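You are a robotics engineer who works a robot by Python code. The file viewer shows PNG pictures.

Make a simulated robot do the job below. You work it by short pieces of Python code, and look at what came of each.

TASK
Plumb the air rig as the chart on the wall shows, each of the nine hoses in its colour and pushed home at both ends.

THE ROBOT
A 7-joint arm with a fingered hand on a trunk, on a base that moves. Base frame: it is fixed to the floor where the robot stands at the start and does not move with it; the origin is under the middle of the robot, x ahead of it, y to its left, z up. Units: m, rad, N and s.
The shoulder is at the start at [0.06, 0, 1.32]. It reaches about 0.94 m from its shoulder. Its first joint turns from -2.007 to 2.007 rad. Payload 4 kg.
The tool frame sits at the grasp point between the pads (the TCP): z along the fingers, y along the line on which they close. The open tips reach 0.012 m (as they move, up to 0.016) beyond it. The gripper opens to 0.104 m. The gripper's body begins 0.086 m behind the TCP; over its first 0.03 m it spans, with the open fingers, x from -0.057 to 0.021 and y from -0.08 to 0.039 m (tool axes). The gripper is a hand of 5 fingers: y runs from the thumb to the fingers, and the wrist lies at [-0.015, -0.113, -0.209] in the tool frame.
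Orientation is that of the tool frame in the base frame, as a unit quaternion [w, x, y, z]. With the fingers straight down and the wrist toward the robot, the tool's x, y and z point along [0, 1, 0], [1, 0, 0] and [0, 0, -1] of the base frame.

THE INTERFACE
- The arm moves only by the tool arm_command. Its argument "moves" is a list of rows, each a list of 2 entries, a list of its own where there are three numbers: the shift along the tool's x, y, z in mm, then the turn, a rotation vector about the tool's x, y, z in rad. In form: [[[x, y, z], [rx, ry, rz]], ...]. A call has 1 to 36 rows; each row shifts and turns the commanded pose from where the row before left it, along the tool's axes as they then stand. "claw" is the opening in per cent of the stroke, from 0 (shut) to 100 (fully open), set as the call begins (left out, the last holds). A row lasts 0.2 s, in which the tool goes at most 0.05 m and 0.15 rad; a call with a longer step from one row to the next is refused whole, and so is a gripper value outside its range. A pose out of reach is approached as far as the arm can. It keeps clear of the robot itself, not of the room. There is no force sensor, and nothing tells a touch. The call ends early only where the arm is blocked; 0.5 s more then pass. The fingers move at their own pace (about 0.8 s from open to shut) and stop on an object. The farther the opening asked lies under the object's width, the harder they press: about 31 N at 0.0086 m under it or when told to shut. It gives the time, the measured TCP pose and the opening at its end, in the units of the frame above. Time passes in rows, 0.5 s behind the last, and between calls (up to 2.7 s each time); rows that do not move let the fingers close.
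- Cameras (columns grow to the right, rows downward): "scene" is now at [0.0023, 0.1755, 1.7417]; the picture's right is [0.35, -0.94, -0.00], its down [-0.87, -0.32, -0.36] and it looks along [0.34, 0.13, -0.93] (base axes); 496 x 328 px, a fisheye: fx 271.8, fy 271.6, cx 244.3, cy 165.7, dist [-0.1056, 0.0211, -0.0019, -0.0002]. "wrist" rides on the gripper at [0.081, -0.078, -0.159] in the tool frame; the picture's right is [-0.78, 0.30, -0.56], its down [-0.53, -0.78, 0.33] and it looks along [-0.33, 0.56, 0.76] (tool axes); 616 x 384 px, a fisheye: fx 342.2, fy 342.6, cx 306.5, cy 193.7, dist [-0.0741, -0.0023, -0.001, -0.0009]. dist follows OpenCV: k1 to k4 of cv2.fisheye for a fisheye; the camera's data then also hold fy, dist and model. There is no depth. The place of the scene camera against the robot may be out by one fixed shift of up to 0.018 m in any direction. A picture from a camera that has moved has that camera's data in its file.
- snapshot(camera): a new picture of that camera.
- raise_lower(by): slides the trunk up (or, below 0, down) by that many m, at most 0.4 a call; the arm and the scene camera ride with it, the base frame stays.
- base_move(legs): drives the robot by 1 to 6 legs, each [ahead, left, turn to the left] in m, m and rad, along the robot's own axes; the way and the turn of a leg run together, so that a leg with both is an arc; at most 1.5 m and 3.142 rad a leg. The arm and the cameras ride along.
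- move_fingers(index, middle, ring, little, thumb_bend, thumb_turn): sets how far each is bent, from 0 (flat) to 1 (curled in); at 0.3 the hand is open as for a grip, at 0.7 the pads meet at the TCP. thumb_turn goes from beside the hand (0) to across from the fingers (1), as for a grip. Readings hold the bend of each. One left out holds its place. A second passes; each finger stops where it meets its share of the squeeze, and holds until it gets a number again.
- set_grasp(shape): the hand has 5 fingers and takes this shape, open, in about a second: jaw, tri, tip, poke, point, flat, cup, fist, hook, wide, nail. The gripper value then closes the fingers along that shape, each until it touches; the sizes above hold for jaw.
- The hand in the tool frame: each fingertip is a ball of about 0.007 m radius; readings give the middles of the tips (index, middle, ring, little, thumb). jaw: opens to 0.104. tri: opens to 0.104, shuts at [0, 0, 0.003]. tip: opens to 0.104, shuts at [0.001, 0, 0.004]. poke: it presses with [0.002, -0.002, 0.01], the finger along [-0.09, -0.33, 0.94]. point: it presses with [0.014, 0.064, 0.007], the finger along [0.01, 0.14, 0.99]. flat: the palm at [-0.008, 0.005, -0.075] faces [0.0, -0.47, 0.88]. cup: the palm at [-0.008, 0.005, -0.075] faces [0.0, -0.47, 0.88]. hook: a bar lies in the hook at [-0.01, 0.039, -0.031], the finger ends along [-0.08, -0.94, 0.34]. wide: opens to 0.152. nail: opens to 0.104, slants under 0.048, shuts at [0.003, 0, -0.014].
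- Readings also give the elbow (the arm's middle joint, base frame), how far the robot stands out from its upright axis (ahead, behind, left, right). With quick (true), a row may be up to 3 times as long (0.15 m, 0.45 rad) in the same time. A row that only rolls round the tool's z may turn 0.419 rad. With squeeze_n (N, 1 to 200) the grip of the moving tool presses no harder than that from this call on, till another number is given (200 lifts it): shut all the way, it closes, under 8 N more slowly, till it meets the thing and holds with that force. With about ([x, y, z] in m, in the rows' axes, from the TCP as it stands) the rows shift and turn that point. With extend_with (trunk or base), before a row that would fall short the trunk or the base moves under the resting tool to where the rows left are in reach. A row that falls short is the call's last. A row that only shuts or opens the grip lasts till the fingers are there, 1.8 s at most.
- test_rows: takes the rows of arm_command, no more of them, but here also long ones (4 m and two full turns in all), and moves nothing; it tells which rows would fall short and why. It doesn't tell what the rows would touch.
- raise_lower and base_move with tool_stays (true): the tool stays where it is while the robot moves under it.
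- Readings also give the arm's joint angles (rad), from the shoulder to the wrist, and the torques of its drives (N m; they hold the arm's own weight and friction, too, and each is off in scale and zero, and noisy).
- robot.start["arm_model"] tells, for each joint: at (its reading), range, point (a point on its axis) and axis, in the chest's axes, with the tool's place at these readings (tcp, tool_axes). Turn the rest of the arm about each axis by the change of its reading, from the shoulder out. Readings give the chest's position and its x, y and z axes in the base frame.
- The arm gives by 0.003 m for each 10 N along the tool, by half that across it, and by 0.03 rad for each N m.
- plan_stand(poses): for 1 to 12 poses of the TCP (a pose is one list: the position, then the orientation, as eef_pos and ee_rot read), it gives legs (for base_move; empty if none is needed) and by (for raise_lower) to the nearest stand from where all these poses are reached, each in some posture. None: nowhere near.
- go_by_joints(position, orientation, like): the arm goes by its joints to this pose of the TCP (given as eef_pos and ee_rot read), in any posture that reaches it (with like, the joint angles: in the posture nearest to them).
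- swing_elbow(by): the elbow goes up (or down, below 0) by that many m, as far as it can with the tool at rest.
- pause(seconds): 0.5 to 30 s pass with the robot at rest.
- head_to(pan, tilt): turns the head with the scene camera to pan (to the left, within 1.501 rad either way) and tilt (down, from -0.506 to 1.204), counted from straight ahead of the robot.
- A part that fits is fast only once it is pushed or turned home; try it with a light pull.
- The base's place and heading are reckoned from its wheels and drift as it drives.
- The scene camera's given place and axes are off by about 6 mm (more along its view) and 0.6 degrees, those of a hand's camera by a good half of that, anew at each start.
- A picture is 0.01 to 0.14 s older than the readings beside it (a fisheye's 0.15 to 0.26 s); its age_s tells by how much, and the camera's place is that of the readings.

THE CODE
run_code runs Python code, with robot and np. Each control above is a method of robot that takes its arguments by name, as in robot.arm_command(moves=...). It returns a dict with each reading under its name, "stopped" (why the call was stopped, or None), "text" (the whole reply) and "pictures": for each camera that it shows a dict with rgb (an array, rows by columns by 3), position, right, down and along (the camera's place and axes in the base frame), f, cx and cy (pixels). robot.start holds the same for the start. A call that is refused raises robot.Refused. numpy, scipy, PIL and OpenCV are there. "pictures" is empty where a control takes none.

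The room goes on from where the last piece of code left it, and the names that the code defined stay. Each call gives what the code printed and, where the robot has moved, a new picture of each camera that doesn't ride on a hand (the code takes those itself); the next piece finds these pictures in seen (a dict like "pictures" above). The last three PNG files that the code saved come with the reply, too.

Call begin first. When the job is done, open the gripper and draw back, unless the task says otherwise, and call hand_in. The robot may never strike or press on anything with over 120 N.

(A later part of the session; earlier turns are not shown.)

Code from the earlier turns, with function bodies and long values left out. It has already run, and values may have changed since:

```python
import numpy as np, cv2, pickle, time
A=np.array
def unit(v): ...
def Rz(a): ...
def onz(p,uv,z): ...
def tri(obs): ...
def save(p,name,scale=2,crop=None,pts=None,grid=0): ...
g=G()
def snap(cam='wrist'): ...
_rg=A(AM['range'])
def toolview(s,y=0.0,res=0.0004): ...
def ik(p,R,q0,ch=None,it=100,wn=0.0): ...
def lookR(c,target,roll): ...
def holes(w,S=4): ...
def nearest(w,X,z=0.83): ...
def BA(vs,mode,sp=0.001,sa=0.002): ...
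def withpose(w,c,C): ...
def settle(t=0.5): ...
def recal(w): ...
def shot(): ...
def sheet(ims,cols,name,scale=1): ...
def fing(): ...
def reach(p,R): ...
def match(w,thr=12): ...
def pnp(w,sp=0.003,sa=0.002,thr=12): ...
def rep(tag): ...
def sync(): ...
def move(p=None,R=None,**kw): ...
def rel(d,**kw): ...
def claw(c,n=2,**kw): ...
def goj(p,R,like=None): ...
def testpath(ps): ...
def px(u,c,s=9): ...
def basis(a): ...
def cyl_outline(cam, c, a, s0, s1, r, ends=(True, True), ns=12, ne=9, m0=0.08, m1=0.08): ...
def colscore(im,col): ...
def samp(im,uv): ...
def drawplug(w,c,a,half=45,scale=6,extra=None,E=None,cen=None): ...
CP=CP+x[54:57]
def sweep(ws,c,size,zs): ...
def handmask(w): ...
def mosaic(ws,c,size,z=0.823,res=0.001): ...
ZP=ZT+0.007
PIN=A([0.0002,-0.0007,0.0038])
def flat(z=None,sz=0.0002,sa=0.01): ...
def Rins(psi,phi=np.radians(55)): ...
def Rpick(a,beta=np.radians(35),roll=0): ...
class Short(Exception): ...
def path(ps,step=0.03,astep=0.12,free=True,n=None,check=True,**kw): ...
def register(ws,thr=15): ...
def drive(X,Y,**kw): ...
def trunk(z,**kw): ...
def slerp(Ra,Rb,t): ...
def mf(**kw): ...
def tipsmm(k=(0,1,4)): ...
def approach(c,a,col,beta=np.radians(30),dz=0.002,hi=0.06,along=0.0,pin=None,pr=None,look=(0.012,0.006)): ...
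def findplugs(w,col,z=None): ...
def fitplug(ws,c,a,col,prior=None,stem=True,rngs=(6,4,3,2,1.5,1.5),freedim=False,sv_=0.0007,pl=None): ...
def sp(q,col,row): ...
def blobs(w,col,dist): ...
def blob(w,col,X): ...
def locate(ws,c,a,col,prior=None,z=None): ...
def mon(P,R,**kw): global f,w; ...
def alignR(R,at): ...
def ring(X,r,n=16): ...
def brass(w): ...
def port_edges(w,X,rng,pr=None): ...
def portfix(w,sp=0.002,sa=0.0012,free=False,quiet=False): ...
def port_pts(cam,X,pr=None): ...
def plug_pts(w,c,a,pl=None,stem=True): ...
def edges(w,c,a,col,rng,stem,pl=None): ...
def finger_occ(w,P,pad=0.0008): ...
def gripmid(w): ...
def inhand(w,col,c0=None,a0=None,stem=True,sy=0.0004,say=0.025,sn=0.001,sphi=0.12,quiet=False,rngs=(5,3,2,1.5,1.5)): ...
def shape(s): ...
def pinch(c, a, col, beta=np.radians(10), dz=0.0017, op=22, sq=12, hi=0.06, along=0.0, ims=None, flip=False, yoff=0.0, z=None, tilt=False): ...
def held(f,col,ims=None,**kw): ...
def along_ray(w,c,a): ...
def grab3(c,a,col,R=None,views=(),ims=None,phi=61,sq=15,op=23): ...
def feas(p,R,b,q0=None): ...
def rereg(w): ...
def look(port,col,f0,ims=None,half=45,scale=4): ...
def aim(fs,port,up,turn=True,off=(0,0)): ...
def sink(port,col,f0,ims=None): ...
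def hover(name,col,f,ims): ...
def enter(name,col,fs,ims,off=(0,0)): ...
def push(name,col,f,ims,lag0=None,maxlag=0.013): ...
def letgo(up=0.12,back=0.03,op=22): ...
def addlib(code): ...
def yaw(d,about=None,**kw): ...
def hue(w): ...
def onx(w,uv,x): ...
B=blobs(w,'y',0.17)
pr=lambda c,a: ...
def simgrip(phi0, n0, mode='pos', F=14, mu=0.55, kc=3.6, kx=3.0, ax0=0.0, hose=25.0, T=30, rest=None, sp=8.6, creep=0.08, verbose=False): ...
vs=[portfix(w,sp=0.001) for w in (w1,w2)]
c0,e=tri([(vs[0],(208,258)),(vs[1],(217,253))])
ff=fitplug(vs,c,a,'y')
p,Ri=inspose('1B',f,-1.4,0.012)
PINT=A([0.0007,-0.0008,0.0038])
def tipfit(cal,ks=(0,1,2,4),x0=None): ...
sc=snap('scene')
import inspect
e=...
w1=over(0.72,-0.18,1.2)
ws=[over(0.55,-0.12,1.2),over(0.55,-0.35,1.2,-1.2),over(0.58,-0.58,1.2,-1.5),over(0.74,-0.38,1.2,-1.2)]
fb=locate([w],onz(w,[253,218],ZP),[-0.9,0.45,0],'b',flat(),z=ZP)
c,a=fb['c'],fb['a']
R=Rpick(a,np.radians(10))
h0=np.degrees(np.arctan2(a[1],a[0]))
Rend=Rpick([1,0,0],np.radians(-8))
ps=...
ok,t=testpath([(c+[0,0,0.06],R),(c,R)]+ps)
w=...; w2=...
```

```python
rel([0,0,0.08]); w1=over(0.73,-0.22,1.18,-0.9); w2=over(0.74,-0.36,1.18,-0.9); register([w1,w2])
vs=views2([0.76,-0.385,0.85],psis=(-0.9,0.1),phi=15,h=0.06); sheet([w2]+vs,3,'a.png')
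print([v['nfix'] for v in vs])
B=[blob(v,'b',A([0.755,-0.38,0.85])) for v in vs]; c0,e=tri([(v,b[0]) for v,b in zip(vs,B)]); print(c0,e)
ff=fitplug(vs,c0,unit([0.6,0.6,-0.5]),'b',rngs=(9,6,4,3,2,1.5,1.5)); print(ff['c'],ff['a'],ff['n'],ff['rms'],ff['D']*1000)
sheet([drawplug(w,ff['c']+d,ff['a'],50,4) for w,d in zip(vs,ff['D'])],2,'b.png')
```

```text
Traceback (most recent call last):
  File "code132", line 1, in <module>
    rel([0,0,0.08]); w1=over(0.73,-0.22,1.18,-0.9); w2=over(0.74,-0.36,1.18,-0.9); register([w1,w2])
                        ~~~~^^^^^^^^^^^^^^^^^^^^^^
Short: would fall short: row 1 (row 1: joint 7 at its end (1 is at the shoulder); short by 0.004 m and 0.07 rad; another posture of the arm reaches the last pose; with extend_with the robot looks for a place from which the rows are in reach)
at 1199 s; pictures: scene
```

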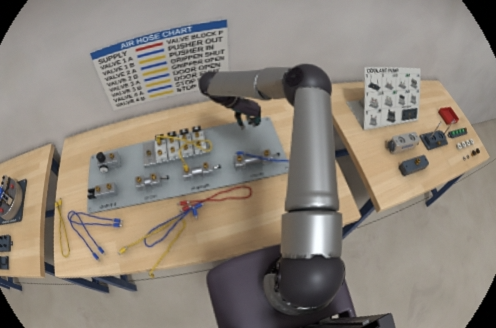

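```python
addlib('''
def fly(p,R,zmin=None,step=0.04):
    p=A(p,float); z=max(g.cp[2],p[2]) if zmin is None else max(g.cp[2],p[2],zmin); up=[(A([g.cp[0],g.cp[1],z]),None)] if z>g.cp[2]+0.002 else []
    pz=A([p[0],p[1],z]); end=[(pz,R)]+([(p,R)] if z>p[2]+0.002 else []); mid=(A([g.cp[0],g.cp[1],z])+pz)/2; t=None
    for via in ([],[(mid,R0)],[(mid,Rins(-0.8,0.2))],[(mid,Rins(-2.3,0.1))],[(mid+[-0.08,0,0.03],R0)]):
        ok,t1=testpath(up+via+end); t=t or t1
        if ok: return path(up+via+end,step=step,astep=0.14,check=False)
    raise Short(t)
def over(X,Y,h=1.16,psi=-0.9):
    R=downR(psi); fly(A([X,Y,h])-R@CP,R); return shot()
def views2(c,psis=(-0.6,0.3),phi=28,h=0.045,zmin=None):
    out=[]
    for psi in psis:
        R=Rins(psi,np.radians(phi)); fly(A(c)+[0,0,h]-R[:,2]*0.03+R[:,1]*0.025,R,zmin); out.append(portfix(shot(),sp=0.0012,quiet=True)); zmin=None
    return out
def fit2(vs,c,a,col,name='b.png',prior=None):
    B=[blob(v,col,A(c,float)) for v in vs]; ok=[(v,b[0]) for v,b in zip(vs,B) if b is not None]
    c0,e=tri(ok) if len(ok)>1 else (A(c,float),None)
    ff=fitplug(vs,c0,unit(a),col,prior,rngs=(9,6,4,3,2,1.5,1.5)); print(e,'plug',ff['c'],ff['a'].round(3),'droop %.0f heading %.0f'%(np.degrees(np.arcsin(-ff['a'][2])),np.degrees(np.arctan2(ff['a'][1],ff['a'][0]))),ff['n'],ff['nall'],round(ff['rms'],2))
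    if name: sheet([drawplug(w,ff['c']+d,ff['a'],50,3) for w,d in zip(vs,ff['D'])],len(vs),name)
    return ff
''')
print(g.q,_rg.round(2).tolist())
w1=over(0.73,-0.22,1.18,-0.9); w2=over(0.74,-0.36,1.18,-0.9); register([w1,w2])
vs=views2([0.76,-0.385,0.85],psis=(-0.9,0.1),phi=15,h=0.06); sheet([w2]+vs,3,'a.png')
print([v['nfix'] for v in vs]); ff=fit2(vs,[0.755,-0.38,0.85],[0.6,0.6,-0.5],'b')
```

```text
[ 0.295  1.3    0.817  1.136  1.738 -1.55  -0.925] [[-1.95, 1.95], [-0.31, 2.71], [-2.57, 2.57], [0.03, 2.65], [-2.86, 2.86], [-2.01, 2.01], [-3.0, 3.0]]
register [7, 4] [-1.1  1.9 -1.1  2.8] cost 3.4
[67, 39]
[0.2, 0.2] plug [ 0.7516 -0.3678  0.8554] [ 0.57   0.757 -0.32 ] droop 19 heading 53 96 100 0.21
at 1214 s; pictures: scene, a.png, b.png
```

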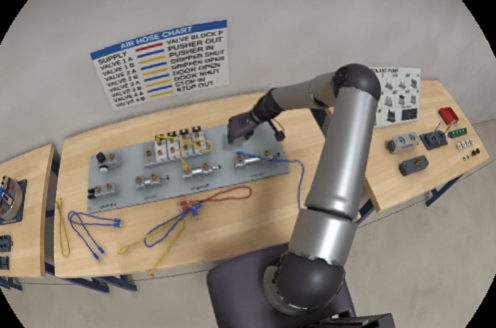

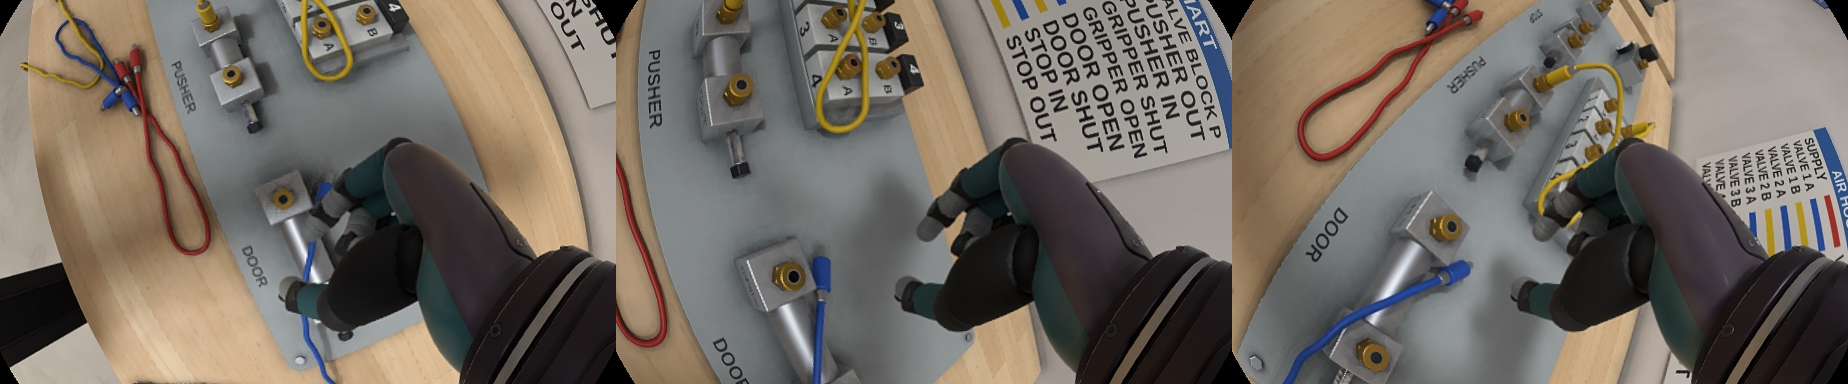

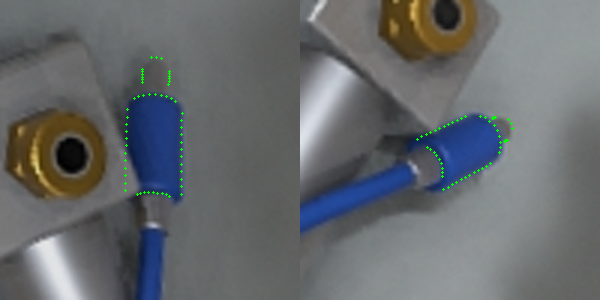

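```python
addlib('''
def hosetrace(vs,c,a,col,n=14,ds=0.012):
    # follow the hose from the plug's rear with a beam search over the views
    def score(P):
        sc=np.zeros(len(P)); nv=np.zeros(len(P))
        for v in vs:
            if 'cb'+col not in v: v['cb'+col]=cv2.GaussianBlur(csmap(v,col),(0,0),1.6)
            q=proj(v,P); ii=np.clip(q,0,[615,383]).astype(int); ins=(q[:,0]>2)&(q[:,0]<613)&(q[:,1]>2)&(q[:,1]<381)&(HM[ii[:,1],ii[:,0]]==0)&(np.hypot(q[:,0]-306,q[:,1]-194)<335)
            sc+=np.where(ins,samp(v['cb'+col],q[None])[0]-1,-0.25)
        return sc-(P[:,2]<ZT+0.002)*2
    rng=np.random.default_rng(0); beam=[(0.,[c-a*0.023],-a)]
    for k in range(n):
        new=[]
        for s,pts,d in beam:
            D=d+rng.normal(size=(120,3))*(0.6 if k==0 else 0.22); D/=np.linalg.norm(D,axis=1)[:,None]; P=pts[-1]+D*ds; sc=s+(score(P)+score(pts[-1]+D*ds/2))/2-(1-D@d)*(0.3 if k==0 else 2.0)
            for i in np.argsort(-sc)[:8]: new.append((sc[i],pts+[P[i]],D[i]))
        beam=sorted(new,key=lambda t:-t[0])[:25]
    return A(beam[0][1])
def hosepinch(hp,d,yh=None,beta=0,op=22,dz=0.002,hi=0.05,sq=10,to=1.5):
    d=unit(A(d,float)*[1,1,0]); R=Rpick(d,np.radians(beta))
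    if yh is not None and R[:,1]@A(yh,float)<0: R=Rpick(-d,np.radians(-beta))
    p=A(hp)+[0,0,dz]-R@PIN; fly(p+[0,0,hi],R); shape('tip'); claw(op,2); move(p+[0,0,0.01],R,step=0.015); move(p,R,step=0.005,free=False); claw(to,3,squeeze_n=sq); print('pinch',tipsmm((0,4))); return R
''')
H=hosetrace(vs,ff['c'],ff['a'],'b',8); print(H.round(4))
k=int(np.argmin(np.abs(H[:,0]-0.723))); hp=H[k]; d=H[k-1]-H[k+1]
R=hosepinch(hp,d,yh=[-0.8,0.6,0],dz=0.002); w=shot(); ims=[w]
L=np.linalg.norm((ff['c']-hp)[:2]); ang=np.arctan2(d[1],d[0]); print(L,np.degrees(ang))
tg=A([0.805-L,-0.408,0.868]); R2=Rz(-ang+0.0)@R
path([(g.cp+[0,0,0.018],None),(tg+[0,0,0.015]-R2@PIN,R2),(tg-[0,0,0.004]-R2@PIN,R2)],step=0.012,astep=0.1); w=shot(); ims.append(w); print(tipsmm((0,4)))
claw(25,2); rel([0,0,0.04],step=0.012); vs=views2([0.8,-0.40,0.85],psis=(0.1,-0.9),phi=15,h=0.06); sheet(ims+vs,2,'a.png')
ff=fit2(vs,[0.8,-0.395,0.845],[0.8,0.2,-0.5],'b')
```

```text
[[ 0.7385 -0.3852  0.8627]
 [ 0.7309 -0.394   0.8658]
 [ 0.7235 -0.403   0.8688]
 [ 0.7164 -0.4125  0.8705]
 [ 0.7098 -0.4225  0.8716]
 [ 0.7034 -0.4326  0.8721]
 [ 0.6971 -0.4428  0.8729]
 [ 0.6914 -0.4533  0.874 ]
 [ 0.6867 -0.4642  0.8753]]
pinch [[3.5, 4.6, 4.7], [2.4, -5.6, 3.9]]
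0.04499083965282977 51.79362491517185
[[1.7, 1.1, 3.2], [-1.7, -7.8, 4.6]]
[1.3, 1.3] plug [ 0.747  -0.3819  0.8537] [ 0.706 -0.193 -0.681] droop 43 heading -15 99 104 0.27
at 1233 s; pictures: scene, a.png, b.png
```

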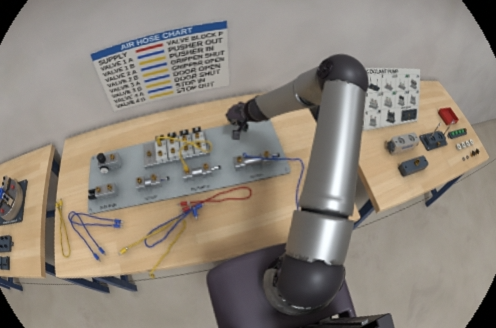

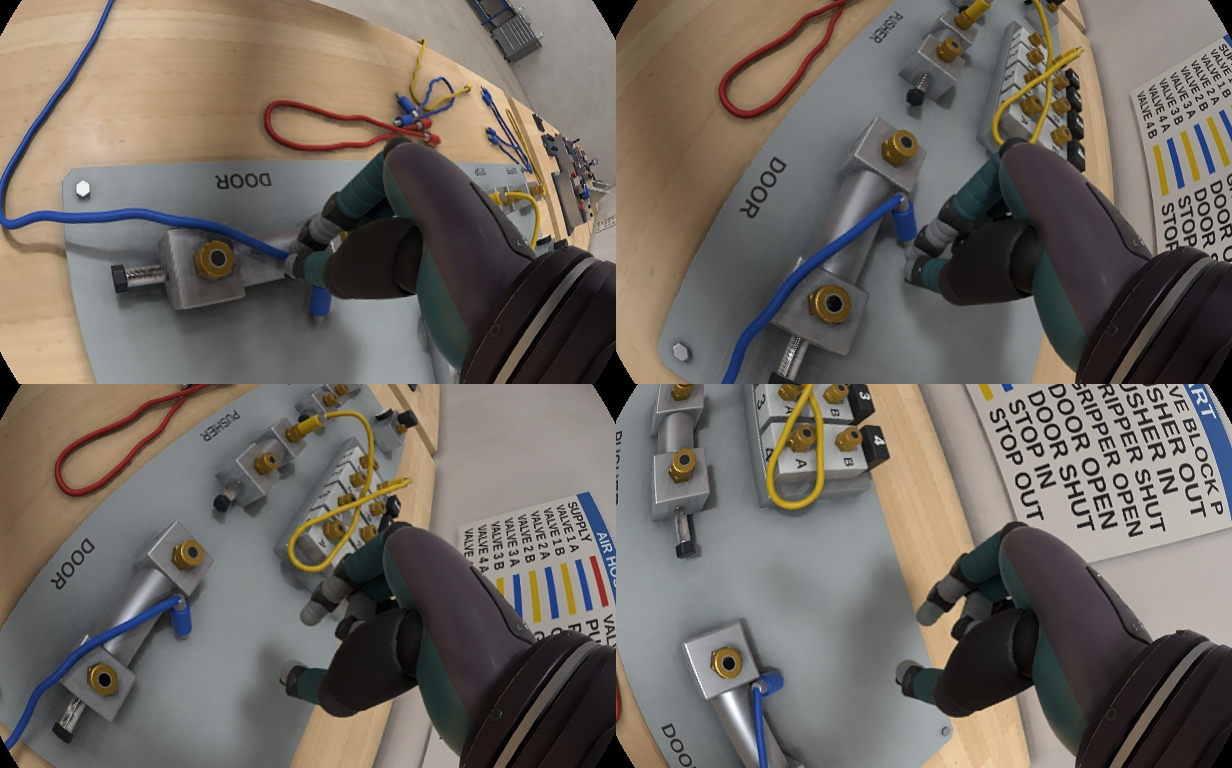

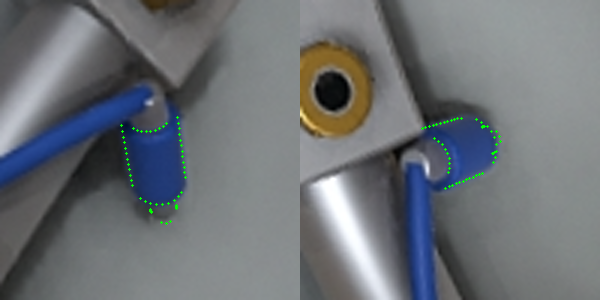

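```python
addlib('''
PINT=A([0.0007,-0.0008,0.0038])
def pregrab(c,a,col,Rf,pg,shp,views=(),ims=None,op=22,along=0.0,hi=0.05,zmin=None,tol=0.005):
    # Rf(a) gives the hand's orientation; ends with the open fingers round the plug
    ims=[] if ims is None else ims; c=A(c,float); a=unit(a); Rg=Rf(a); p=c+a*along-Rg@pg
    fly(p-Rg[:,2]*hi*0.5+[0,0,hi*0.7],Rg,zmin); shape(shp); claw(op,3)
    move(p-Rg[:,2]*0.016+[0,0,0.012]+Rg[:,1]*0.003,Rg,step=0.015); w1=shot(); move(p-Rg[:,2]*0.008+[0,0,0.005],Rg,step=0.015); w2=shot()
    f=fitplug(list(views)+[w1,w2],c,a,col,None if len(views) else along_ray(w2,c,a)); print('plug',f['c'],f['a'].round(3),f['n'],f['nall'],round(f['rms'],2),(f['D'][-2:]*1000).round(1).tolist())
    if np.linalg.norm(f['c']-c)>tol or f['rms']>0.45: ims.append(drawplug(w2,f['c']+f['D'][-1],f['a'],50,3)); sheet(ims,6,'a.png'); save(w2,'b.png',1.5); raise Short('plug moved')
    c=f['c']+f['D'][-2:].mean(0); a=f['a']; Rg=Rf(a); p=c+a*along-Rg@pg
    move(p,Rg,step=0.005); at=Rg.T@a; nn=unit(np.cross(at,[0,1,0]))
    for k in range(3):
        w=shot(); f=fitplug([w],c,a,col,along_ray(w,c,a)); ct=w['tR'].T@(f['c']-w['tp']); e=ct+at*along-pg; print('pre ax %.1f y %.1f n %.1f'%(e@at*1000,e[1]*1000,e@nn*1000),((f['c']-c)*1000).round(1),f['n'])
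        if np.linalg.norm(f['c']-c)>0.004 or f['n']<12: ims.append(drawplug(w,f['c'],f['a'],50,3)); sheet(ims,6,'a.png'); save(w,'b.png',1.5); raise Short('plug pushed')
        if (abs(e@at)<0.002 and abs(e@nn)<0.0008 and abs(e[1])<0.0016) or k==2: break
        rel(Rg@e*0.8,free=False,check=False)
    ims.append(drawplug(w,f['c'],f['a'],50,3))
    ct=pg-at*along; return dict(ct=ct,at=at,tipt=ct+at*0.0253,phi=np.degrees(np.arctan2(at[0],at[2])))
''')
c,a=ff['c'],ff['a']; ims=[]
f=pregrab(c,a,'b',lambda a:Rgrab(a,[-0.1,-1,0],38),PINT,'tip',views=vs,ims=ims,op=20,along=-0.002,zmin=0.95)
claw(8,3,squeeze_n=200); f=held(f,'b',ims,sphi=0.4)
rel([0.012,0,0.02],step=0.008); rel([0.015,0,0.04],step=0.012); f=held(f,'b',ims,sphi=0.4,rngs=(9,6,4,3,2,1.5))
print('tilt',f['a'])
Ri=alignR(g.cR,f['at']); move(g.cp,Ri,astep=0.1); f=held(f,'b',ims,sphi=0.4,rngs=(9,6,4,3,2,1.5)); print('tilt',f['a'])
sheet(ims,5,'a.png'); save(f['w'],'b.png',1.3)
```

```text
plug [ 0.7484 -0.3799  0.8524] [ 0.706 -0.173 -0.687] 173 180 0.28 [[1.8, 1.5, 0.1], [0.1, 2.3, -0.4]]
pre ax 0.7 y 0.1 n -0.9 [0.8 0.1 0.1] 44
pre ax -0.5 y -0.4 n 0.2 [ 1.2 -0.5 -0.1] 42
1247 c [-0.2 -0.6  7.4] ay -0.037 phi 37.4 n 3.2 tip [15.2 -1.6 27.5] d [12.6 33.7 12.3] fit 38 38 0.11 [[0.5, 11.8, 3.7], [-8.1, -1.4, -58.1], [0.0, -12.3, 1.9]]
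1250 c [-0.4 -0.3  8.5] ay -0.036 phi 42.5 n 5.3 tip [16.7 -1.2 27.1] d [14.  37.1 13.5] fit 36 36 0.1 [[1.8, 12.9, 3.7], [-9.5, -4.1, -55.6], [1.7, -12.5, 2.4]]
tilt [ 0.7641 -0.1453 -0.6285]
Traceback (most recent call last):
  File "code135", line 25, in <module>
    Ri=alignR(g.cR,f['at']); move(g.cp,Ri,astep=0.1); f=held(f,'b',ims,sphi=0.4,rngs=(9,6,4,3,2,1.5)); print('tilt',f['a'])
                             ~~~~^^^^^^^^^^^^^^^^^^^
Short: would fall short: row 1 (row 1: joint 4 at its end (1 is at the shoulder); short by 0.002 m and 0.192 rad; no clear posture reaches the last pose from here; it does with the base 0.1 m ahead and 0.0 to the left; it does with the tool turned by [0.227, -0.471, 0.017] rad about the base axes; with extend_with the robot looks for a place from which the rows are in reach)
at 1250 s; pictures: scene
```

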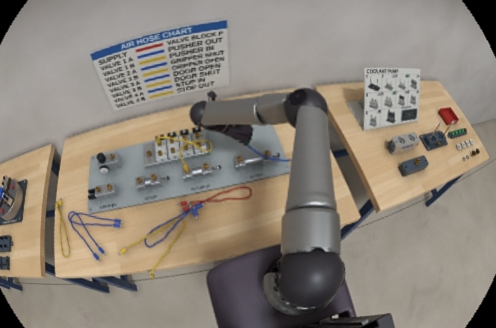

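```python
ims=ims[-2:]; Ri=alignR(Rins(-1.5,np.radians(f['phi'])),f['at']); move(g.cp+[-0.02,0,0.01],Ri,astep=0.12); f=held(f,'b',ims,sphi=0.4,rngs=(9,6,4,3,2,1.5)); print('tilt',f['a'])
settle(2); f=held(f,'b',ims,sphi=0.4)
sheet(ims,5,'a.png'); save(f['w'],'b.png',1.3)
```

```text
1255 c [-0.5 -0.5  8.3] ay 0.005 phi 40.7 n 3.8 tip [16.  -0.4 27.4] d [13.4 36.1 13.3] fit 45 45 0.16 [[1.5, 12.3, 4.2], [-7.7, -3.0, -55.3], [-0.1, -13.3, 3.3]]
tilt [ 0.0418 -0.0263 -0.9988]
1258 c [-0.9 -0.2  8.8] ay -0.045 phi 40.8 n 4.3 tip [15.6 -1.3 28. ] d [13.3 36.3 13.1] fit 43 43 0.12 [[1.5, 12.3, 4.2], [-8.1, -3.2, -54.5], [-0.5, -12.5, 3.4]]
at 1258 s; pictures: scene, a.png, b.png
```

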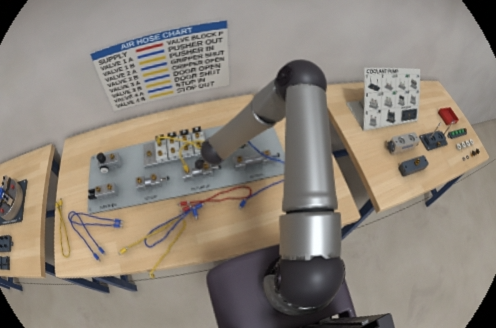

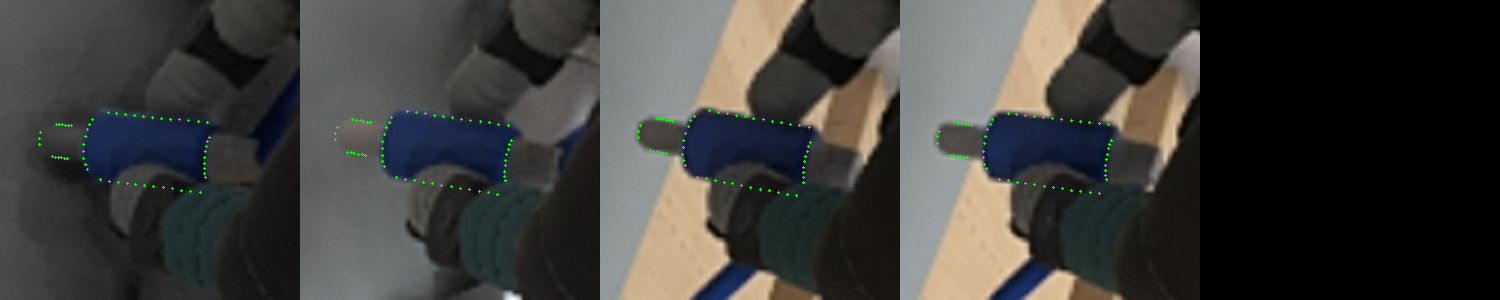

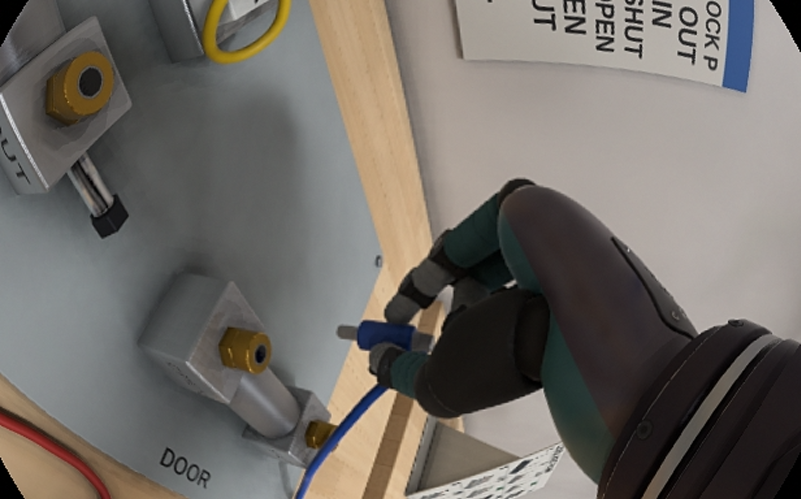

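```python
addlib('''
def look(port,col,f0,ims=None,half=40,scale=4.5,sp=0.0015,rngs=(5,3,2,1.5)):
    w=portfix(shot(),sp=sp,quiet=True); f=inhand(w,col,f0['ct'],f0['at'],quiet=True,rngs=rngs,sphi=0.25); tip=f['c']+f['a']*(PL['h']+PL['lt']); e=tip-port
    d=unit((port-w['position'])*[1,1,0]); l=np.cross([0,0,1],d); f['e']=e; f['d']=d; f['l']=l; f['w']=w; f['lag']=g.cp-w['tp']; f['t']=g.last['t']; f['tz']=w['tp'][2]-port[2]; g.f=f
    r=unit(tip-w['position']); f['ray']=r; f['e0']=e-r*e[2]/min(r[2],-0.05); f['tq']=A(g.last['joint torques'])
    print('%.0f d %.1f l %.1f up %.1f (d0 %.1f) tz %.1f | tilt %.0f %.0f | c'%(f['t'],e@d*1000,e@l*1000,e[2]*1000,f['e0']@d*1000,f['tz']*1000,np.degrees(f['a']@d),np.degrees(f['a']@l)),(f['ct']*1000).round(1),'phi %.0f'%f['phi'],'fit',f['n'],w['nfix'],'| lag',(f['lag']*1000).round(1),f['tq'][1])
    if ims is not None: ims.append(drawplug(w,f['c'],f['a'],half,scale,extra=ring(port,0.004,10),cen=port+[0,0,0.012]))
    T=w['tips']
    if f['n']<10 or T[0][1]-T[4][1]<0.016: 
        if ims is not None: sheet(ims,5,'a.png')
        save(w,'b.png',1.5); raise Short('plug fit lost %s'%tipsmm())
    return f
def enter2(name,col,f,ims,tries=4,b=0.0):
    # b: how much farther along the view ray the tip really is than fitted
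    port=PT[name]; f=look(port,col,f,rngs=(9,6,4,3,2,1.5)); aim([f],port-f['ray']*b,0.005); fs=[]
    for tr in range(tries):
        for k in range(4):
            f=look(port,col,f); fs=(fs+[f])[-2:]; w=f['w']; tt=np.mean([h['tipt'] for h in fs],0) if np.linalg.norm(fs[0]['tipt']-f['tipt'])<0.0025 else f['tipt']
            e=w['tp']+w['tR']@tt+f['ray']*b-port
            if abs(f['a'][2])<0.994 and k<2: aim([f],port-f['ray']*b,0.004); fs=[]; continue
            if np.linalg.norm(e[:2])<0.001 and e[2]<0.0045 and e[2]>0.0015: break
            p=g.cp-e*[0.9,0.9,1]+[0,0,0.003]; path([(p+[0,0,0.0015],None),(p,None)],free=False,check=False)
        ims.append(drawplug(w,f['c'],f['a'],40,4.5,extra=ring(port,0.004,10),cen=port+[0,0,0.012])); f0=f; p0=g.cp-e*[0.6,0.6,0]; z0=e[2]; miss=False
        for dz in (z0+0.0015,z0+0.004,z0+0.0065,z0+0.009):
            ex=max(dz-z0-0.004,0); dp,dw=give([0,0,-1]); move(p0-[0,0,dz]+dp*[1,1,0]*ex/abs(dp[2]),None,free=False,check=False,step=0.002); f=look(port,col,f)
            up=(f['e']+f['ray']*b)[2]; went=z0-up; F=force(f0['tq'])
            if up<-0.0045 or (up<-0.003 and dz>z0+0.008): break
            if dz-went>0.003 and up>-0.003: miss=True; break
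        ims.append(drawplug(f['w'],f['c'],f['a'],40,4.5,extra=ring(port,0.004,10),cen=port+[0,0,0.012]))
        if not miss and up<-0.003: print('IN',name,'b %.1f'%(b*1000),'F',F.round(1)); f['b']=b; return f
        nb=f['e'][2]/-f['ray'][2]; print('miss; touch says b %.1f, off'%(nb*1000),(f['e0']*1000).round(1),'F',F.round(1))
        b=float(np.clip(nb,b-0.0035,b+0.0035)) if f['ray'][2]<-0.25 else [0.002,-0.002,0.0035,-0.0035][tr]
        move(p0+[0,0,0.002],None,free=False,check=False,step=0.004); fs=[]
    sheet(ims,5,'a.png'); raise Short('no entry')
''')
ims=[]; p,Ri=inspose('PO',f,-0.5,0.014); print(p+Ri@CP)
path([(p+[0,0,0.025],Ri),(p,Ri)],step=0.025,astep=0.12)
f=enter2('PO','b',f,ims); sheet(ims,5,'a.png'); save(f['w'],'b.png',1.3)
```

```text
[ 0.522  -0.2169  0.9931]
1262 d -7.7 l 1.3 up 14.6 (d0 21.2) tz 45.7 | tilt -3 3 | c [ 3.4 -0.2  4.7] phi 45 fit 13 75 | lag [ 0.9  2.2 -0.3] -17.53
1263 d -4.1 l 1.4 up 6.4 (d0 10.1) tz 36.1 | tilt -9 5 | c [ 2.5 -0.2  4.3] phi 55 fit 10 69 | lag [ 1.3  3.  -0.3] -17.73
1264 d 0.4 l 1.7 up 3.9 (d0 14.6) tz 34.0 | tilt -5 2 | c [ 2.3 -0.3  5.2] phi 60 fit 13 70 | lag [-0.5  1.9 -0.5] -18.01
1265 d -1.8 l 0.7 up 3.0 (d0 9.0) tz 32.4 | tilt -8 3 | c [ 2.5 -0.3  4. ] phi 63 fit 14 64 | lag [-1.1  2.4  0.2] -17.91
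1267 d 0.1 l 0.5 up 4.1 (d0 15.0) tz 32.7 | tilt -5 2 | c [ 2.2 -0.1  2.8] phi 61 fit 11 65 | lag [-0.8  2.2 -0.1] -17.69
1268 d -0.4 l 0.8 up 0.3 (d0 0.7) tz 28.6 | tilt -4 1 | c [ 2.3 -0.1  2. ] phi 58 fit 15 63 | lag [-0.3  1.3 -1.3] -18.05
1269 d 1.7 l 0.2 up -2.2 (d0 -6.4) tz 26.8 | tilt -2 1 | c [ 1.9 -0.2  3.7] phi 57 fit 12 59 | lag [-0.2  1.2 -2. ] -17.7
1270 d 1.6 l -0.0 up -5.0 (d0 -16.9) tz 24.0 | tilt 2 -1 | c [ 2.1 -0.1  3.4] phi 53 fit 7 55 | lag [-0.5  0.7 -1.6] -17.86
Traceback (most recent call last):
  File "code137", line 38, in <module>
    f=enter2('PO','b',f,ims); sheet(ims,5,'a.png'); save(f['w'],'b.png',1.3)
Short: plug fit lost [[1.5, 12.3, 4.2], [-8.4, -3.2, -46.8], [0.3, -12.7, 1.9]]
at 1270 s; pictures: scene, b.png
```

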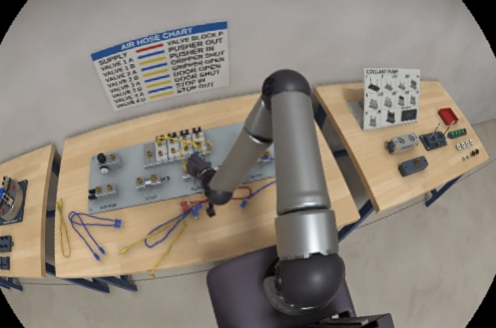

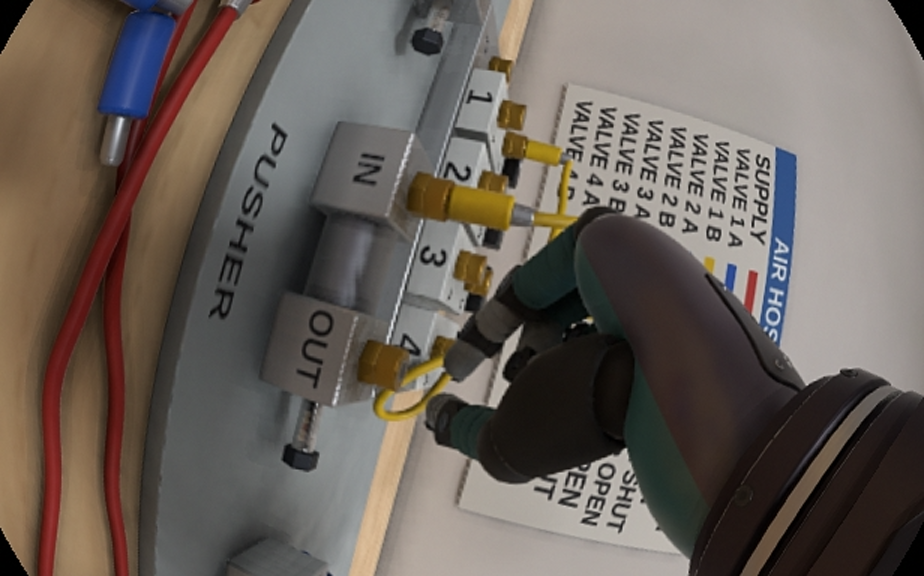

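```python
rel([-0.02,0,0.08]); claw(22,2)
w1=over(0.72,-0.30,1.15,-0.9); w2=over(0.62,-0.45,1.2,-1.2); sheet([w1,w2],2,'a.png',1.5)
```

```text
at 1278 s; pictures: scene, a.png
```

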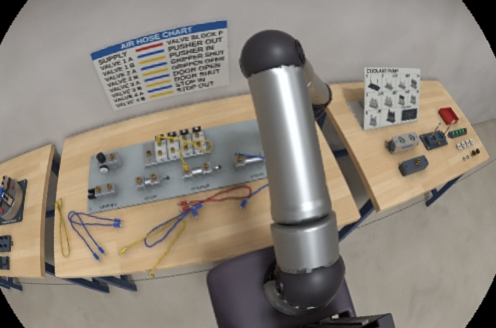

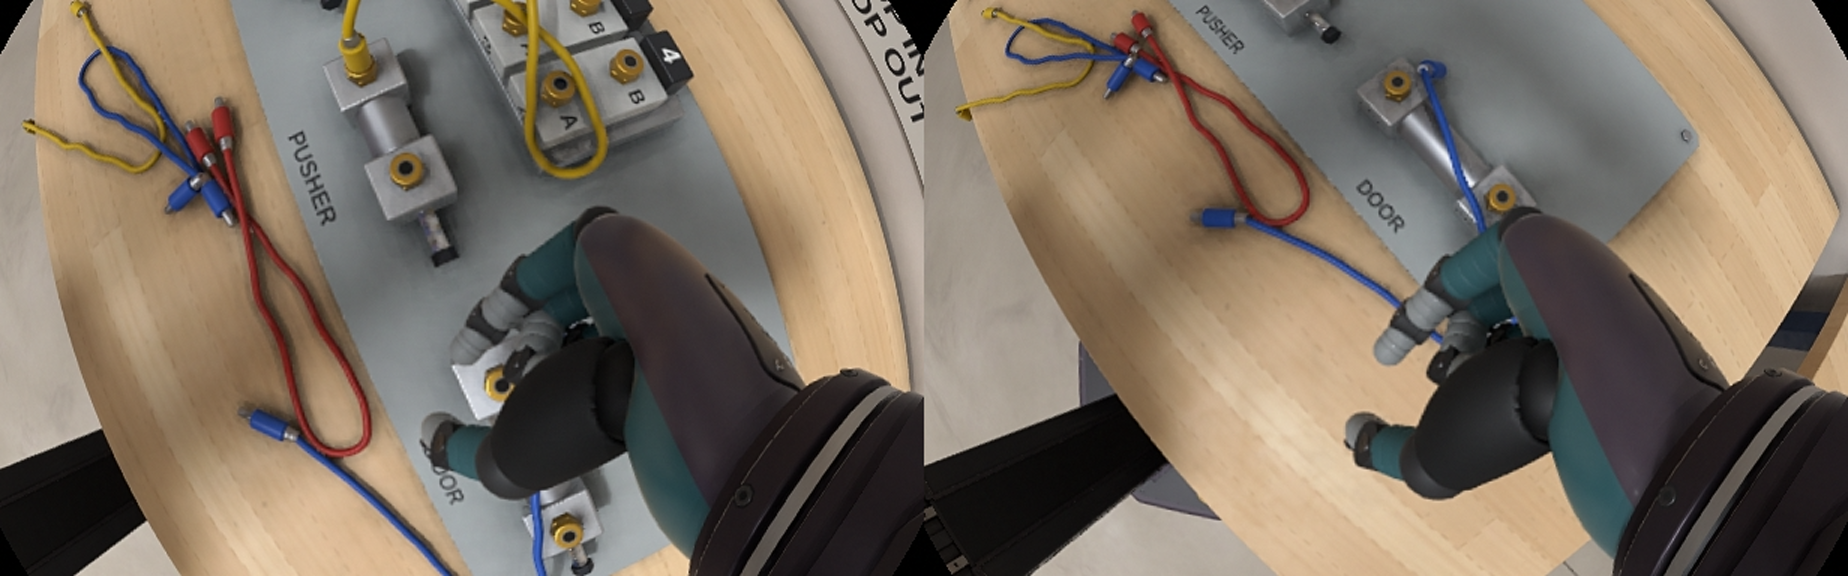

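```python
addlib('''
def pinch0(c,a,col,beta=-5,dz=0.0017,op=21,hi=0.05,along=0.0,ims=None,flip=False,z=None,zmin=None):
    c=A(c,float); a=unit(A(a,float)*[1,1,0]); sg=-1 if flip else 1; z=ZP if z is None else z; ims=[] if ims is None else ims; c[2]=z; beta=np.radians(beta)
    R=Rpick(sg*a,beta); p=c+a*along-R@PINT
    fly(p+[0,0,hi],R,zmin); shape('tip'); claw(op,3); move(p+[0,0,0.016],R,step=0.02); pr=flat(z)
    for k in range(4):
        w=shot(); f=fitplug([w],c,a,col,pr,rngs=(7,5,3,2,1.5,1.5))
        if f['n']<25 or f['rms']>0.45: f=locate([w],c,a,col,pr,z=z)
        ct=w['tR'].T@(f['c']+f['a']*along-w['tp'])-PINT; print('plug',f['c'],f['a'].round(3),f['n'],round(f['rms'],2),'off',(ct*1000).round(1))
        if f['n']<20 or np.linalg.norm(f['c']-c)>0.012: sheet(ims+[drawplug(w,f['c'],f['a'],50,3),w],3,'a.png'); raise Short('bad fit')
        c=f['c'].copy(); c[2]=z; a=unit(f['a']*[1,1,0]); R=Rpick(sg*a,beta); p=c+a*along-R@PINT
        if k==0: move(p+[0,0,0.006],R,step=0.01); continue
        e=p+[0,0,dz]-w['tp']
        if k>1 and (abs(e[2])<0.0007 and abs(e@R[:,1])<0.0012 or k==3): break
        move(g.cp+e*[0.8,0.8,0.9],R@w['tR'].T@g.cR,step=0.003,free=False,check=False)
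    ims.append(drawplug(w,f['c'],f['a'],50,3)); at=R.T@a; return dict(ct=PINT-at*along,at=at,c=c,a=a)
def held(f,col,ims=None,**kw):
    w=shot(); f=inhand(w,col,f['ct'],f['at'],**kw); g.f=f
    if ims is not None: ims.append(drawplug(w,f['c'],f['a'],50,3))
    T=A(g.last['fingertips']); cs=samp(csmap(w,col),proj(w,A([f['c']+f['a']*s for s in (-0.006,0,0.006,0.009)]))[None]).mean()
    if T[0][1]-T[4][1]<0.016 or f['n']<14 or cs<0.25:
        if ims is not None: sheet(ims,6,'a.png')
        save(w,'b.png',1.3); raise Short('lost? tips %s'%tipsmm())
    return f
def findphi(w,col,f0,phis=range(0,121,15),along=None):
    # the plug has pivoted in the pinch: try several angles
    mid=gripmid(w); s=(mid-f0['ct'])@f0['at'] if along is None else along; best=None
    for ph in phis:
        at=A([np.sin(np.radians(ph)),0,np.cos(np.radians(ph))]); f=inhand(w,col,mid-at*s,at,quiet=True,sphi=0.2,rngs=(6,3,1.5))
        f['score']=f['n']-0.5*f['cost']
        if best is None or f['score']>best['score']: best=f
    return inhand(w,col,best['ct'],best['at'],sphi=0.3)
''')
fb=locate([w2],onz(w2,[197,145],ZP),[-0.6,0.8,0],'b',flat(),z=ZP); print(fb['c'],fb['a'],fb['n'])
ims=[]; f=pinch0(fb['c'],fb['a'],'b',ims=ims,zmin=0.95); a=f['a']
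claw(7,3,squeeze_n=200); f=held(f,'b',ims,sphi=0.03)
mf(ring=0.45,little=0.45); print(tipsmm((0,1,2,3,4)))
gp=g.cp+g.cR@PINT+[0,0,0.045]; R2=Rpick(a,np.radians(42)); path([(g.cp+[0,0,0.025],None),(gp-R2@PINT,R2)],step=0.012,astep=0.12)
w=shot(); f=findphi(w,'b',f,(45,60,75,90,105)); ims.append(drawplug(w,f['c'],f['a'],50,3)); wa=w
sheet(ims,6,'a.png'); save(wa,'b.png',1.3)
```

```text
[ 0.5606 -0.3294  0.8273] [-0.712   0.7022  0.0039] 48
plug [ 0.5607 -0.3294  0.8273] [-0.708  0.706 -0.002] 30 0.16 off [-2.  -0.9 15.6]
plug [ 0.5611 -0.3287  0.8273] [-0.708  0.706 -0.005] 35 0.17 off [-2.7  0.   6.7]
plug [ 0.5603 -0.3295  0.8273] [-0.707  0.707 -0.002] 38 0.13 off [ 1.1 -0.7  1.4]
1288 c [ 1.6 -1.6  6.2] ay -0.036 phi 95.2 n 2.5 tip [26.7 -2.5  3.9] d [13.  65.7 13. ] fit 30 32 0.29 [[1.0, 11.4, 4.9], [-9.1, -2.0, -58.8], [-0.3, -14.0, 2.7]]
[[1.0, 11.4, 4.9], [-8.2, -2.0, -58.1], [-27.2, 2.0, -33.7], [-36.7, -2.3, -44.1], [-0.3, -14.0, 2.7]]
1293 c [ 1.9 -1.6  6. ] ay -0.050 phi 95.6 n 2.3 tip [27.1 -2.8  3.5] d [13.  64.7 13. ] fit 39 39 0.11 [[1.0, 11.4, 4.9], [-8.2, -2.0, -58.1], [-0.3, -14.0, 2.7]]
at 1293 s; pictures: scene, a.png, b.png
```

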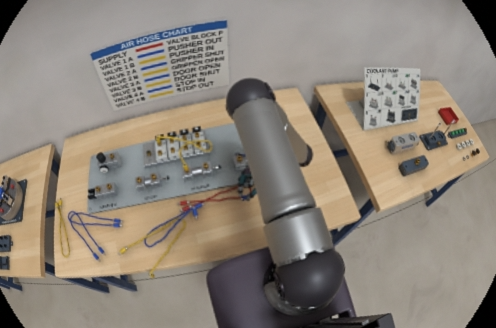

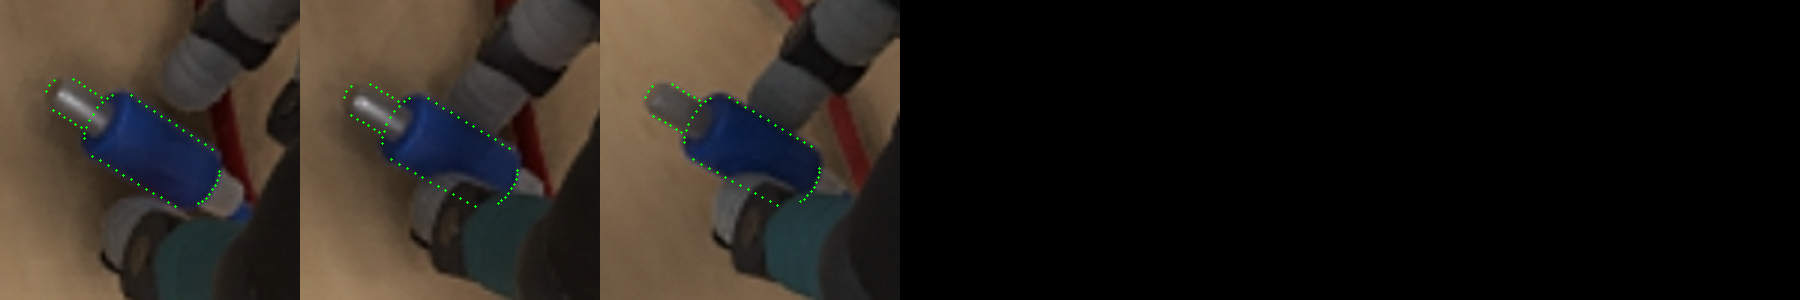

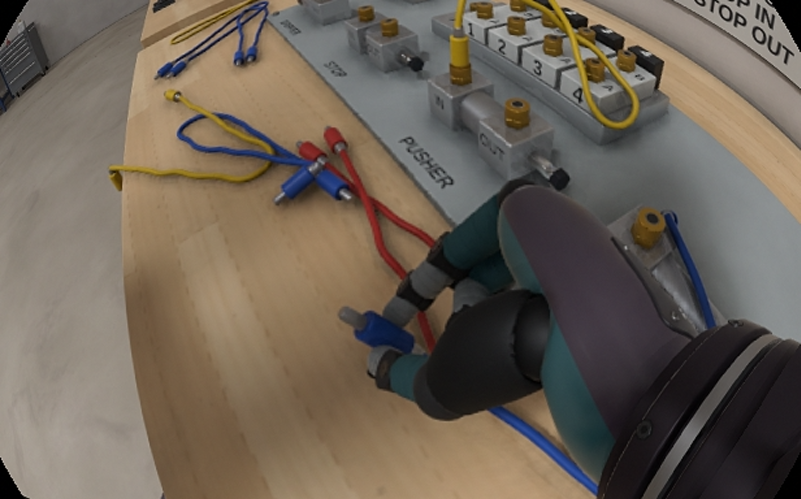

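```python
print(tipsmm((0,1,2,3,4)),g.last['bend']); ims=[]; pics=[]
for be,z in ((0,0.05),(-35,0.07),(-70,0.10)):
    R2=Rpick(a,np.radians(be)); gp=A([0.56,-0.33,ZP+z]); move(gp-R2@PINT,R2,step=0.012,astep=0.12)
    w=shot(); f=findphi(w,'b',f,(60,75,90,105,120,135)); ims.append(drawplug(w,f['c'],f['a'],50,3)); pics.append(w); print(f['a'].round(2))
sheet(pics,3,'a.png'); sc=snap('scene'); save(sc,'b.png',5,(170,130,350,260))
```

```text
[[1.0, 11.4, 4.9], [-8.2, -2.0, -58.1], [-27.3, 3.3, -31.7], [-38.3, -0.6, -42.2], [-0.3, -14.0, 2.7]] [0.66, 1.0, 0.81, 0.83, 0.66, 1.0]
1295 c [ 2.1 -1.5  5.7] ay -0.055 phi 96.9 n 2.1 tip [27.1 -2.9  2.6] d [12.9 64.5 13. ] fit 38 38 0.14 [[1.0, 11.4, 4.9], [-8.2, -2.0, -58.1], [-0.3, -14.0, 2.7]]
[-0.74  0.66  0.12]
Traceback (most recent call last):
  File "code140", line 3, in <module>
    R2=Rpick(a,np.radians(be)); gp=A([0.56,-0.33,ZP+z]); move(gp-R2@PINT,R2,step=0.012,astep=0.12)
                                                         ~~~~^^^^^^^^^^^^^^^^^^^^^^^^^^^^^^^^^^^^^
Short: would fall short: row 1 (row 1: joint 5, 7 at its end (1 is at the shoulder); short by 0.006 m and 0.192 rad; another posture of the arm reaches the last pose; with extend_with the robot looks for a place from which the rows are in reach)
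at 1295 s; pictures: scene
```

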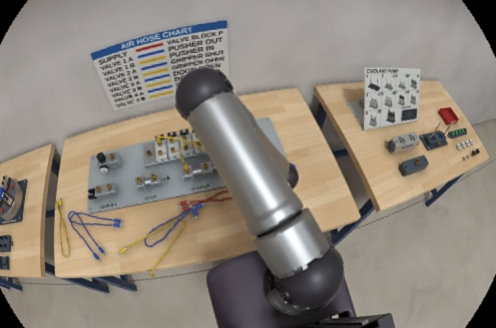

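```python
print(g.q); ims=[]; pics=[]
for psi in (-0.8,-1.2,-1.6,-2.0):
    print(psi,[testpath([(A([0.62,-0.33,0.96]),Rins(psi,np.radians(ph)))])[0] for ph in (20,45,70,90)])
print(robot.swing_elbow.__doc__)
```

```text
[-0.325  1.21  -0.552  2.128  2.208  1.112 -2.808]
-0.8 [True, False, False, False]
-1.2 [True, True, False, False]
-1.6 [True, True, True, True]
-2.0 [True, True, True, True]
None
at 1295 s; pictures: scene
```

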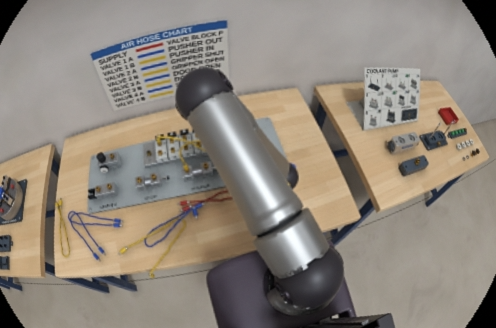

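```python
for ph,z in ((20,0.90),(50,0.93),(80,0.97)):
    R2=Rins(-1.6,np.radians(ph)); move(A([0.58,-0.33,z]),R2,step=0.015,astep=0.12)
    w=shot(); f=findphi(w,'b',f,(75,90,105,120,135)); ims.append(drawplug(w,f['c'],f['a'],50,3)); pics.append(w); print(f['a'].round(2))
sheet(pics,3,'a.png'); sc=snap('scene'); save(sc,'b.png',5,(170,130,350,260))
```

```text
1298 c [ 1.9 -1.7  6. ] ay -0.035 phi 94.3 n 2.3 tip [27.1 -2.5  4.1] d [13.1 64.7 12.9] fit 38 38 0.15 [[1.0, 11.4, 4.9], [-8.2, -2.0, -58.1], [-0.3, -14.0, 2.7]]
[-0.01  0.96 -0.27]
1300 c [ 1.8 -1.7  6.4] ay -0.033 phi 95.1 n 2.7 tip [27.  -2.5  4.2] d [13.1 65.2 13. ] fit 35 36 0.22 [[1.0, 11.4, 4.9], [-8.2, -2.0, -58.1], [-0.3, -14.0, 2.7]]
[-0.01  0.7  -0.71]
1302 c [ 1.8 -1.7  6.9] ay -0.038 phi 96.4 n 3.2 tip [26.9 -2.7  4. ] d [13.2 65.7 13.1] fit 36 37 0.25 [[1.0, 11.4, 4.9], [-8.2, -2.0, -58.1], [-0.3, -14.0, 2.7]]
[-0.03  0.28 -0.96]
at 1302 s; pictures: scene, a.png, b.png
```

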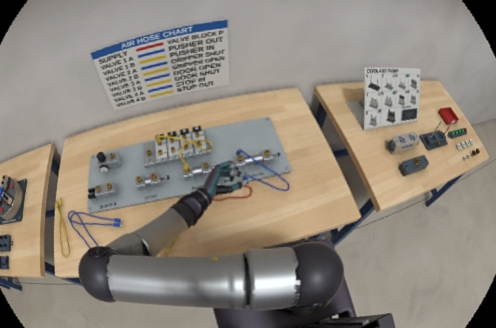

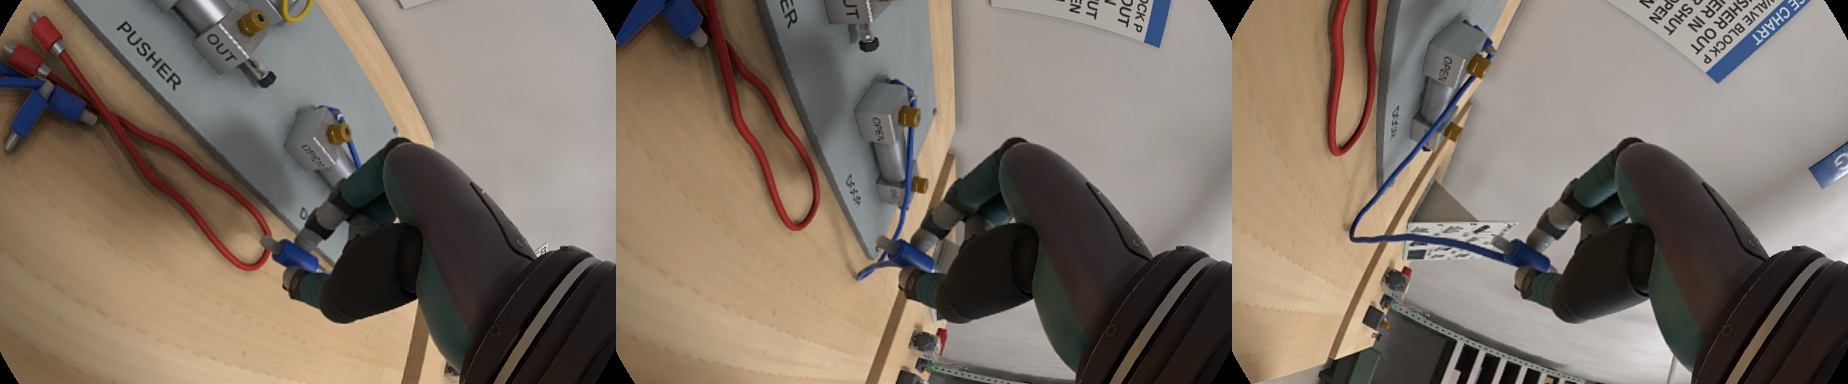

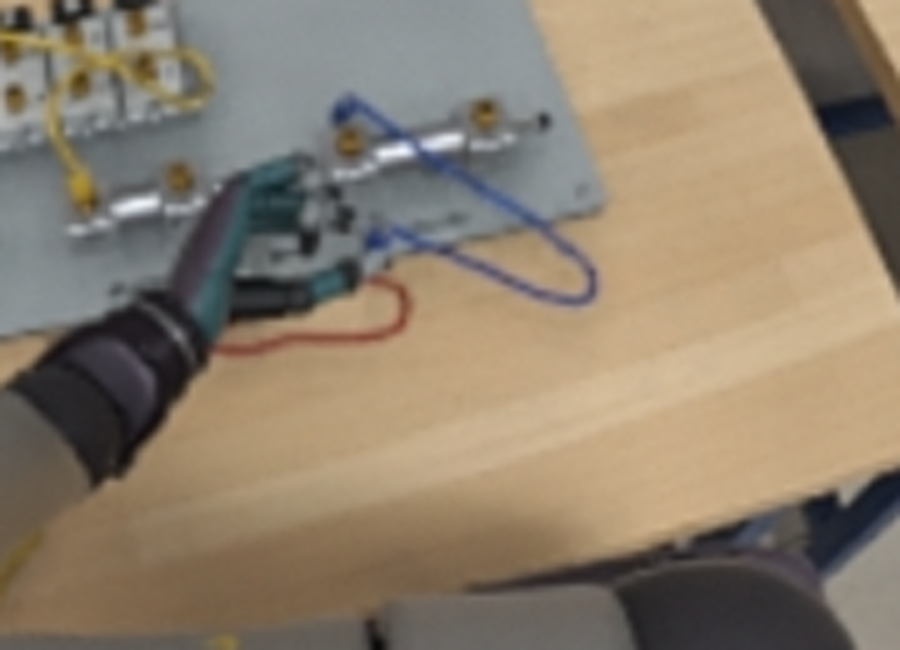

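```python
addlib('''
def postures(p,R,n=14,ch=None):
    rng=np.random.default_rng(1); out=[]; lo,hi=_rg[:,0],_rg[:,1]
    seeds=[A([s1*0.4,1.3,s1*0.6,1.4,q5,q6,q7]) for s1 in (1,-1) for q5,q6,q7 in ((-0.6,0.6,-1.6),(-0.9,-1.0,0.0),(1.8,-0.8,-1.8),(0.5,1.0,0.0),(2.2,1.0,1.5),(-2.0,1.0,1.5))]
    for s in seeds:
        q,e=ik(A(p,float),R,s,ch,it=60,wn=0.15)
        if e<0.002 and not any(np.abs(q-o[1]).max()<0.3 for o in out): out.append((float(np.min(np.minimum(q-lo,hi-q)[[0,2,4,5,6]])),q))
    return sorted(out,key=lambda t:-t[0])
''')
Rd=Rpick([-0.3,0.95,0],np.radians(-5)); gp=A([0.55,-0.33,ZP+0.002]); path([(gp-Rd@PINT+[0,0,0.04],Rd),(gp-Rd@PINT,Rd)],step=0.015); claw(22,3); rel([0,0,0.03]); w=shot()
fb=locate([w],gp,[-0.3,0.95,0],'b',flat(),z=ZP); print(fb['c'],fb['a'],fb['n']); rel([0,0,0.12])
Rp=Rpick(fb['a'],np.radians(38)); fk_=dict(phi=52,at=A([np.sin(0.907),0,np.cos(0.907)])); fk_['tipt']=PINT+0.0253*fk_['at']; pI,RI=inspose('PO',fk_,-0.6,0.01)
print(g.q)
for P_,R_ in ((fb['c'],Rp),(pI,RI)):
    for m,q in postures(P_,R_): print(round(m,2),q.round(2))
    print()
```

```text
[ 0.576  -0.3236  0.8273] [-0.2738  0.9618  0.0012] 40
[-0.237  0.695 -0.29   2.431 -0.421 -0.675  0.159]
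1.28 [ 0.67  1.41  0.23  1.8  -1.53 -0.67  0.82]
0.97 [ 0.99  1.53  0.53  1.8  -1.88 -0.33  0.91]
0.87 [ 0.19  1.41 -0.24  1.8  -1.22 -1.13  0.94]
0.82 [ 1.14  1.64  0.67  1.8   0.73  0.18 -1.83]
0.77 [ 1.18  1.67  0.71  1.8   0.42  0.15 -1.56]
0.73 [ 1.22  1.71  0.75  1.8   0.01  0.14 -1.19]
0.68 [ 1.27  1.76  0.79  1.8  -0.51  0.15 -0.72]
0.66 [-0.03  1.49 -0.45  1.8   2.08  1.34 -2.1 ]
0.4 [ 1.3   1.78  0.82  1.8   2.43 -0.17  2.6 ]

1.08 [-0.77  1.23 -0.42  1.94  0.21 -0.93 -0.68]
0.99 [-0.31  1.15  0.05  1.94  0.2  -1.02 -1.19]
at 1311 s; pictures: scene
```

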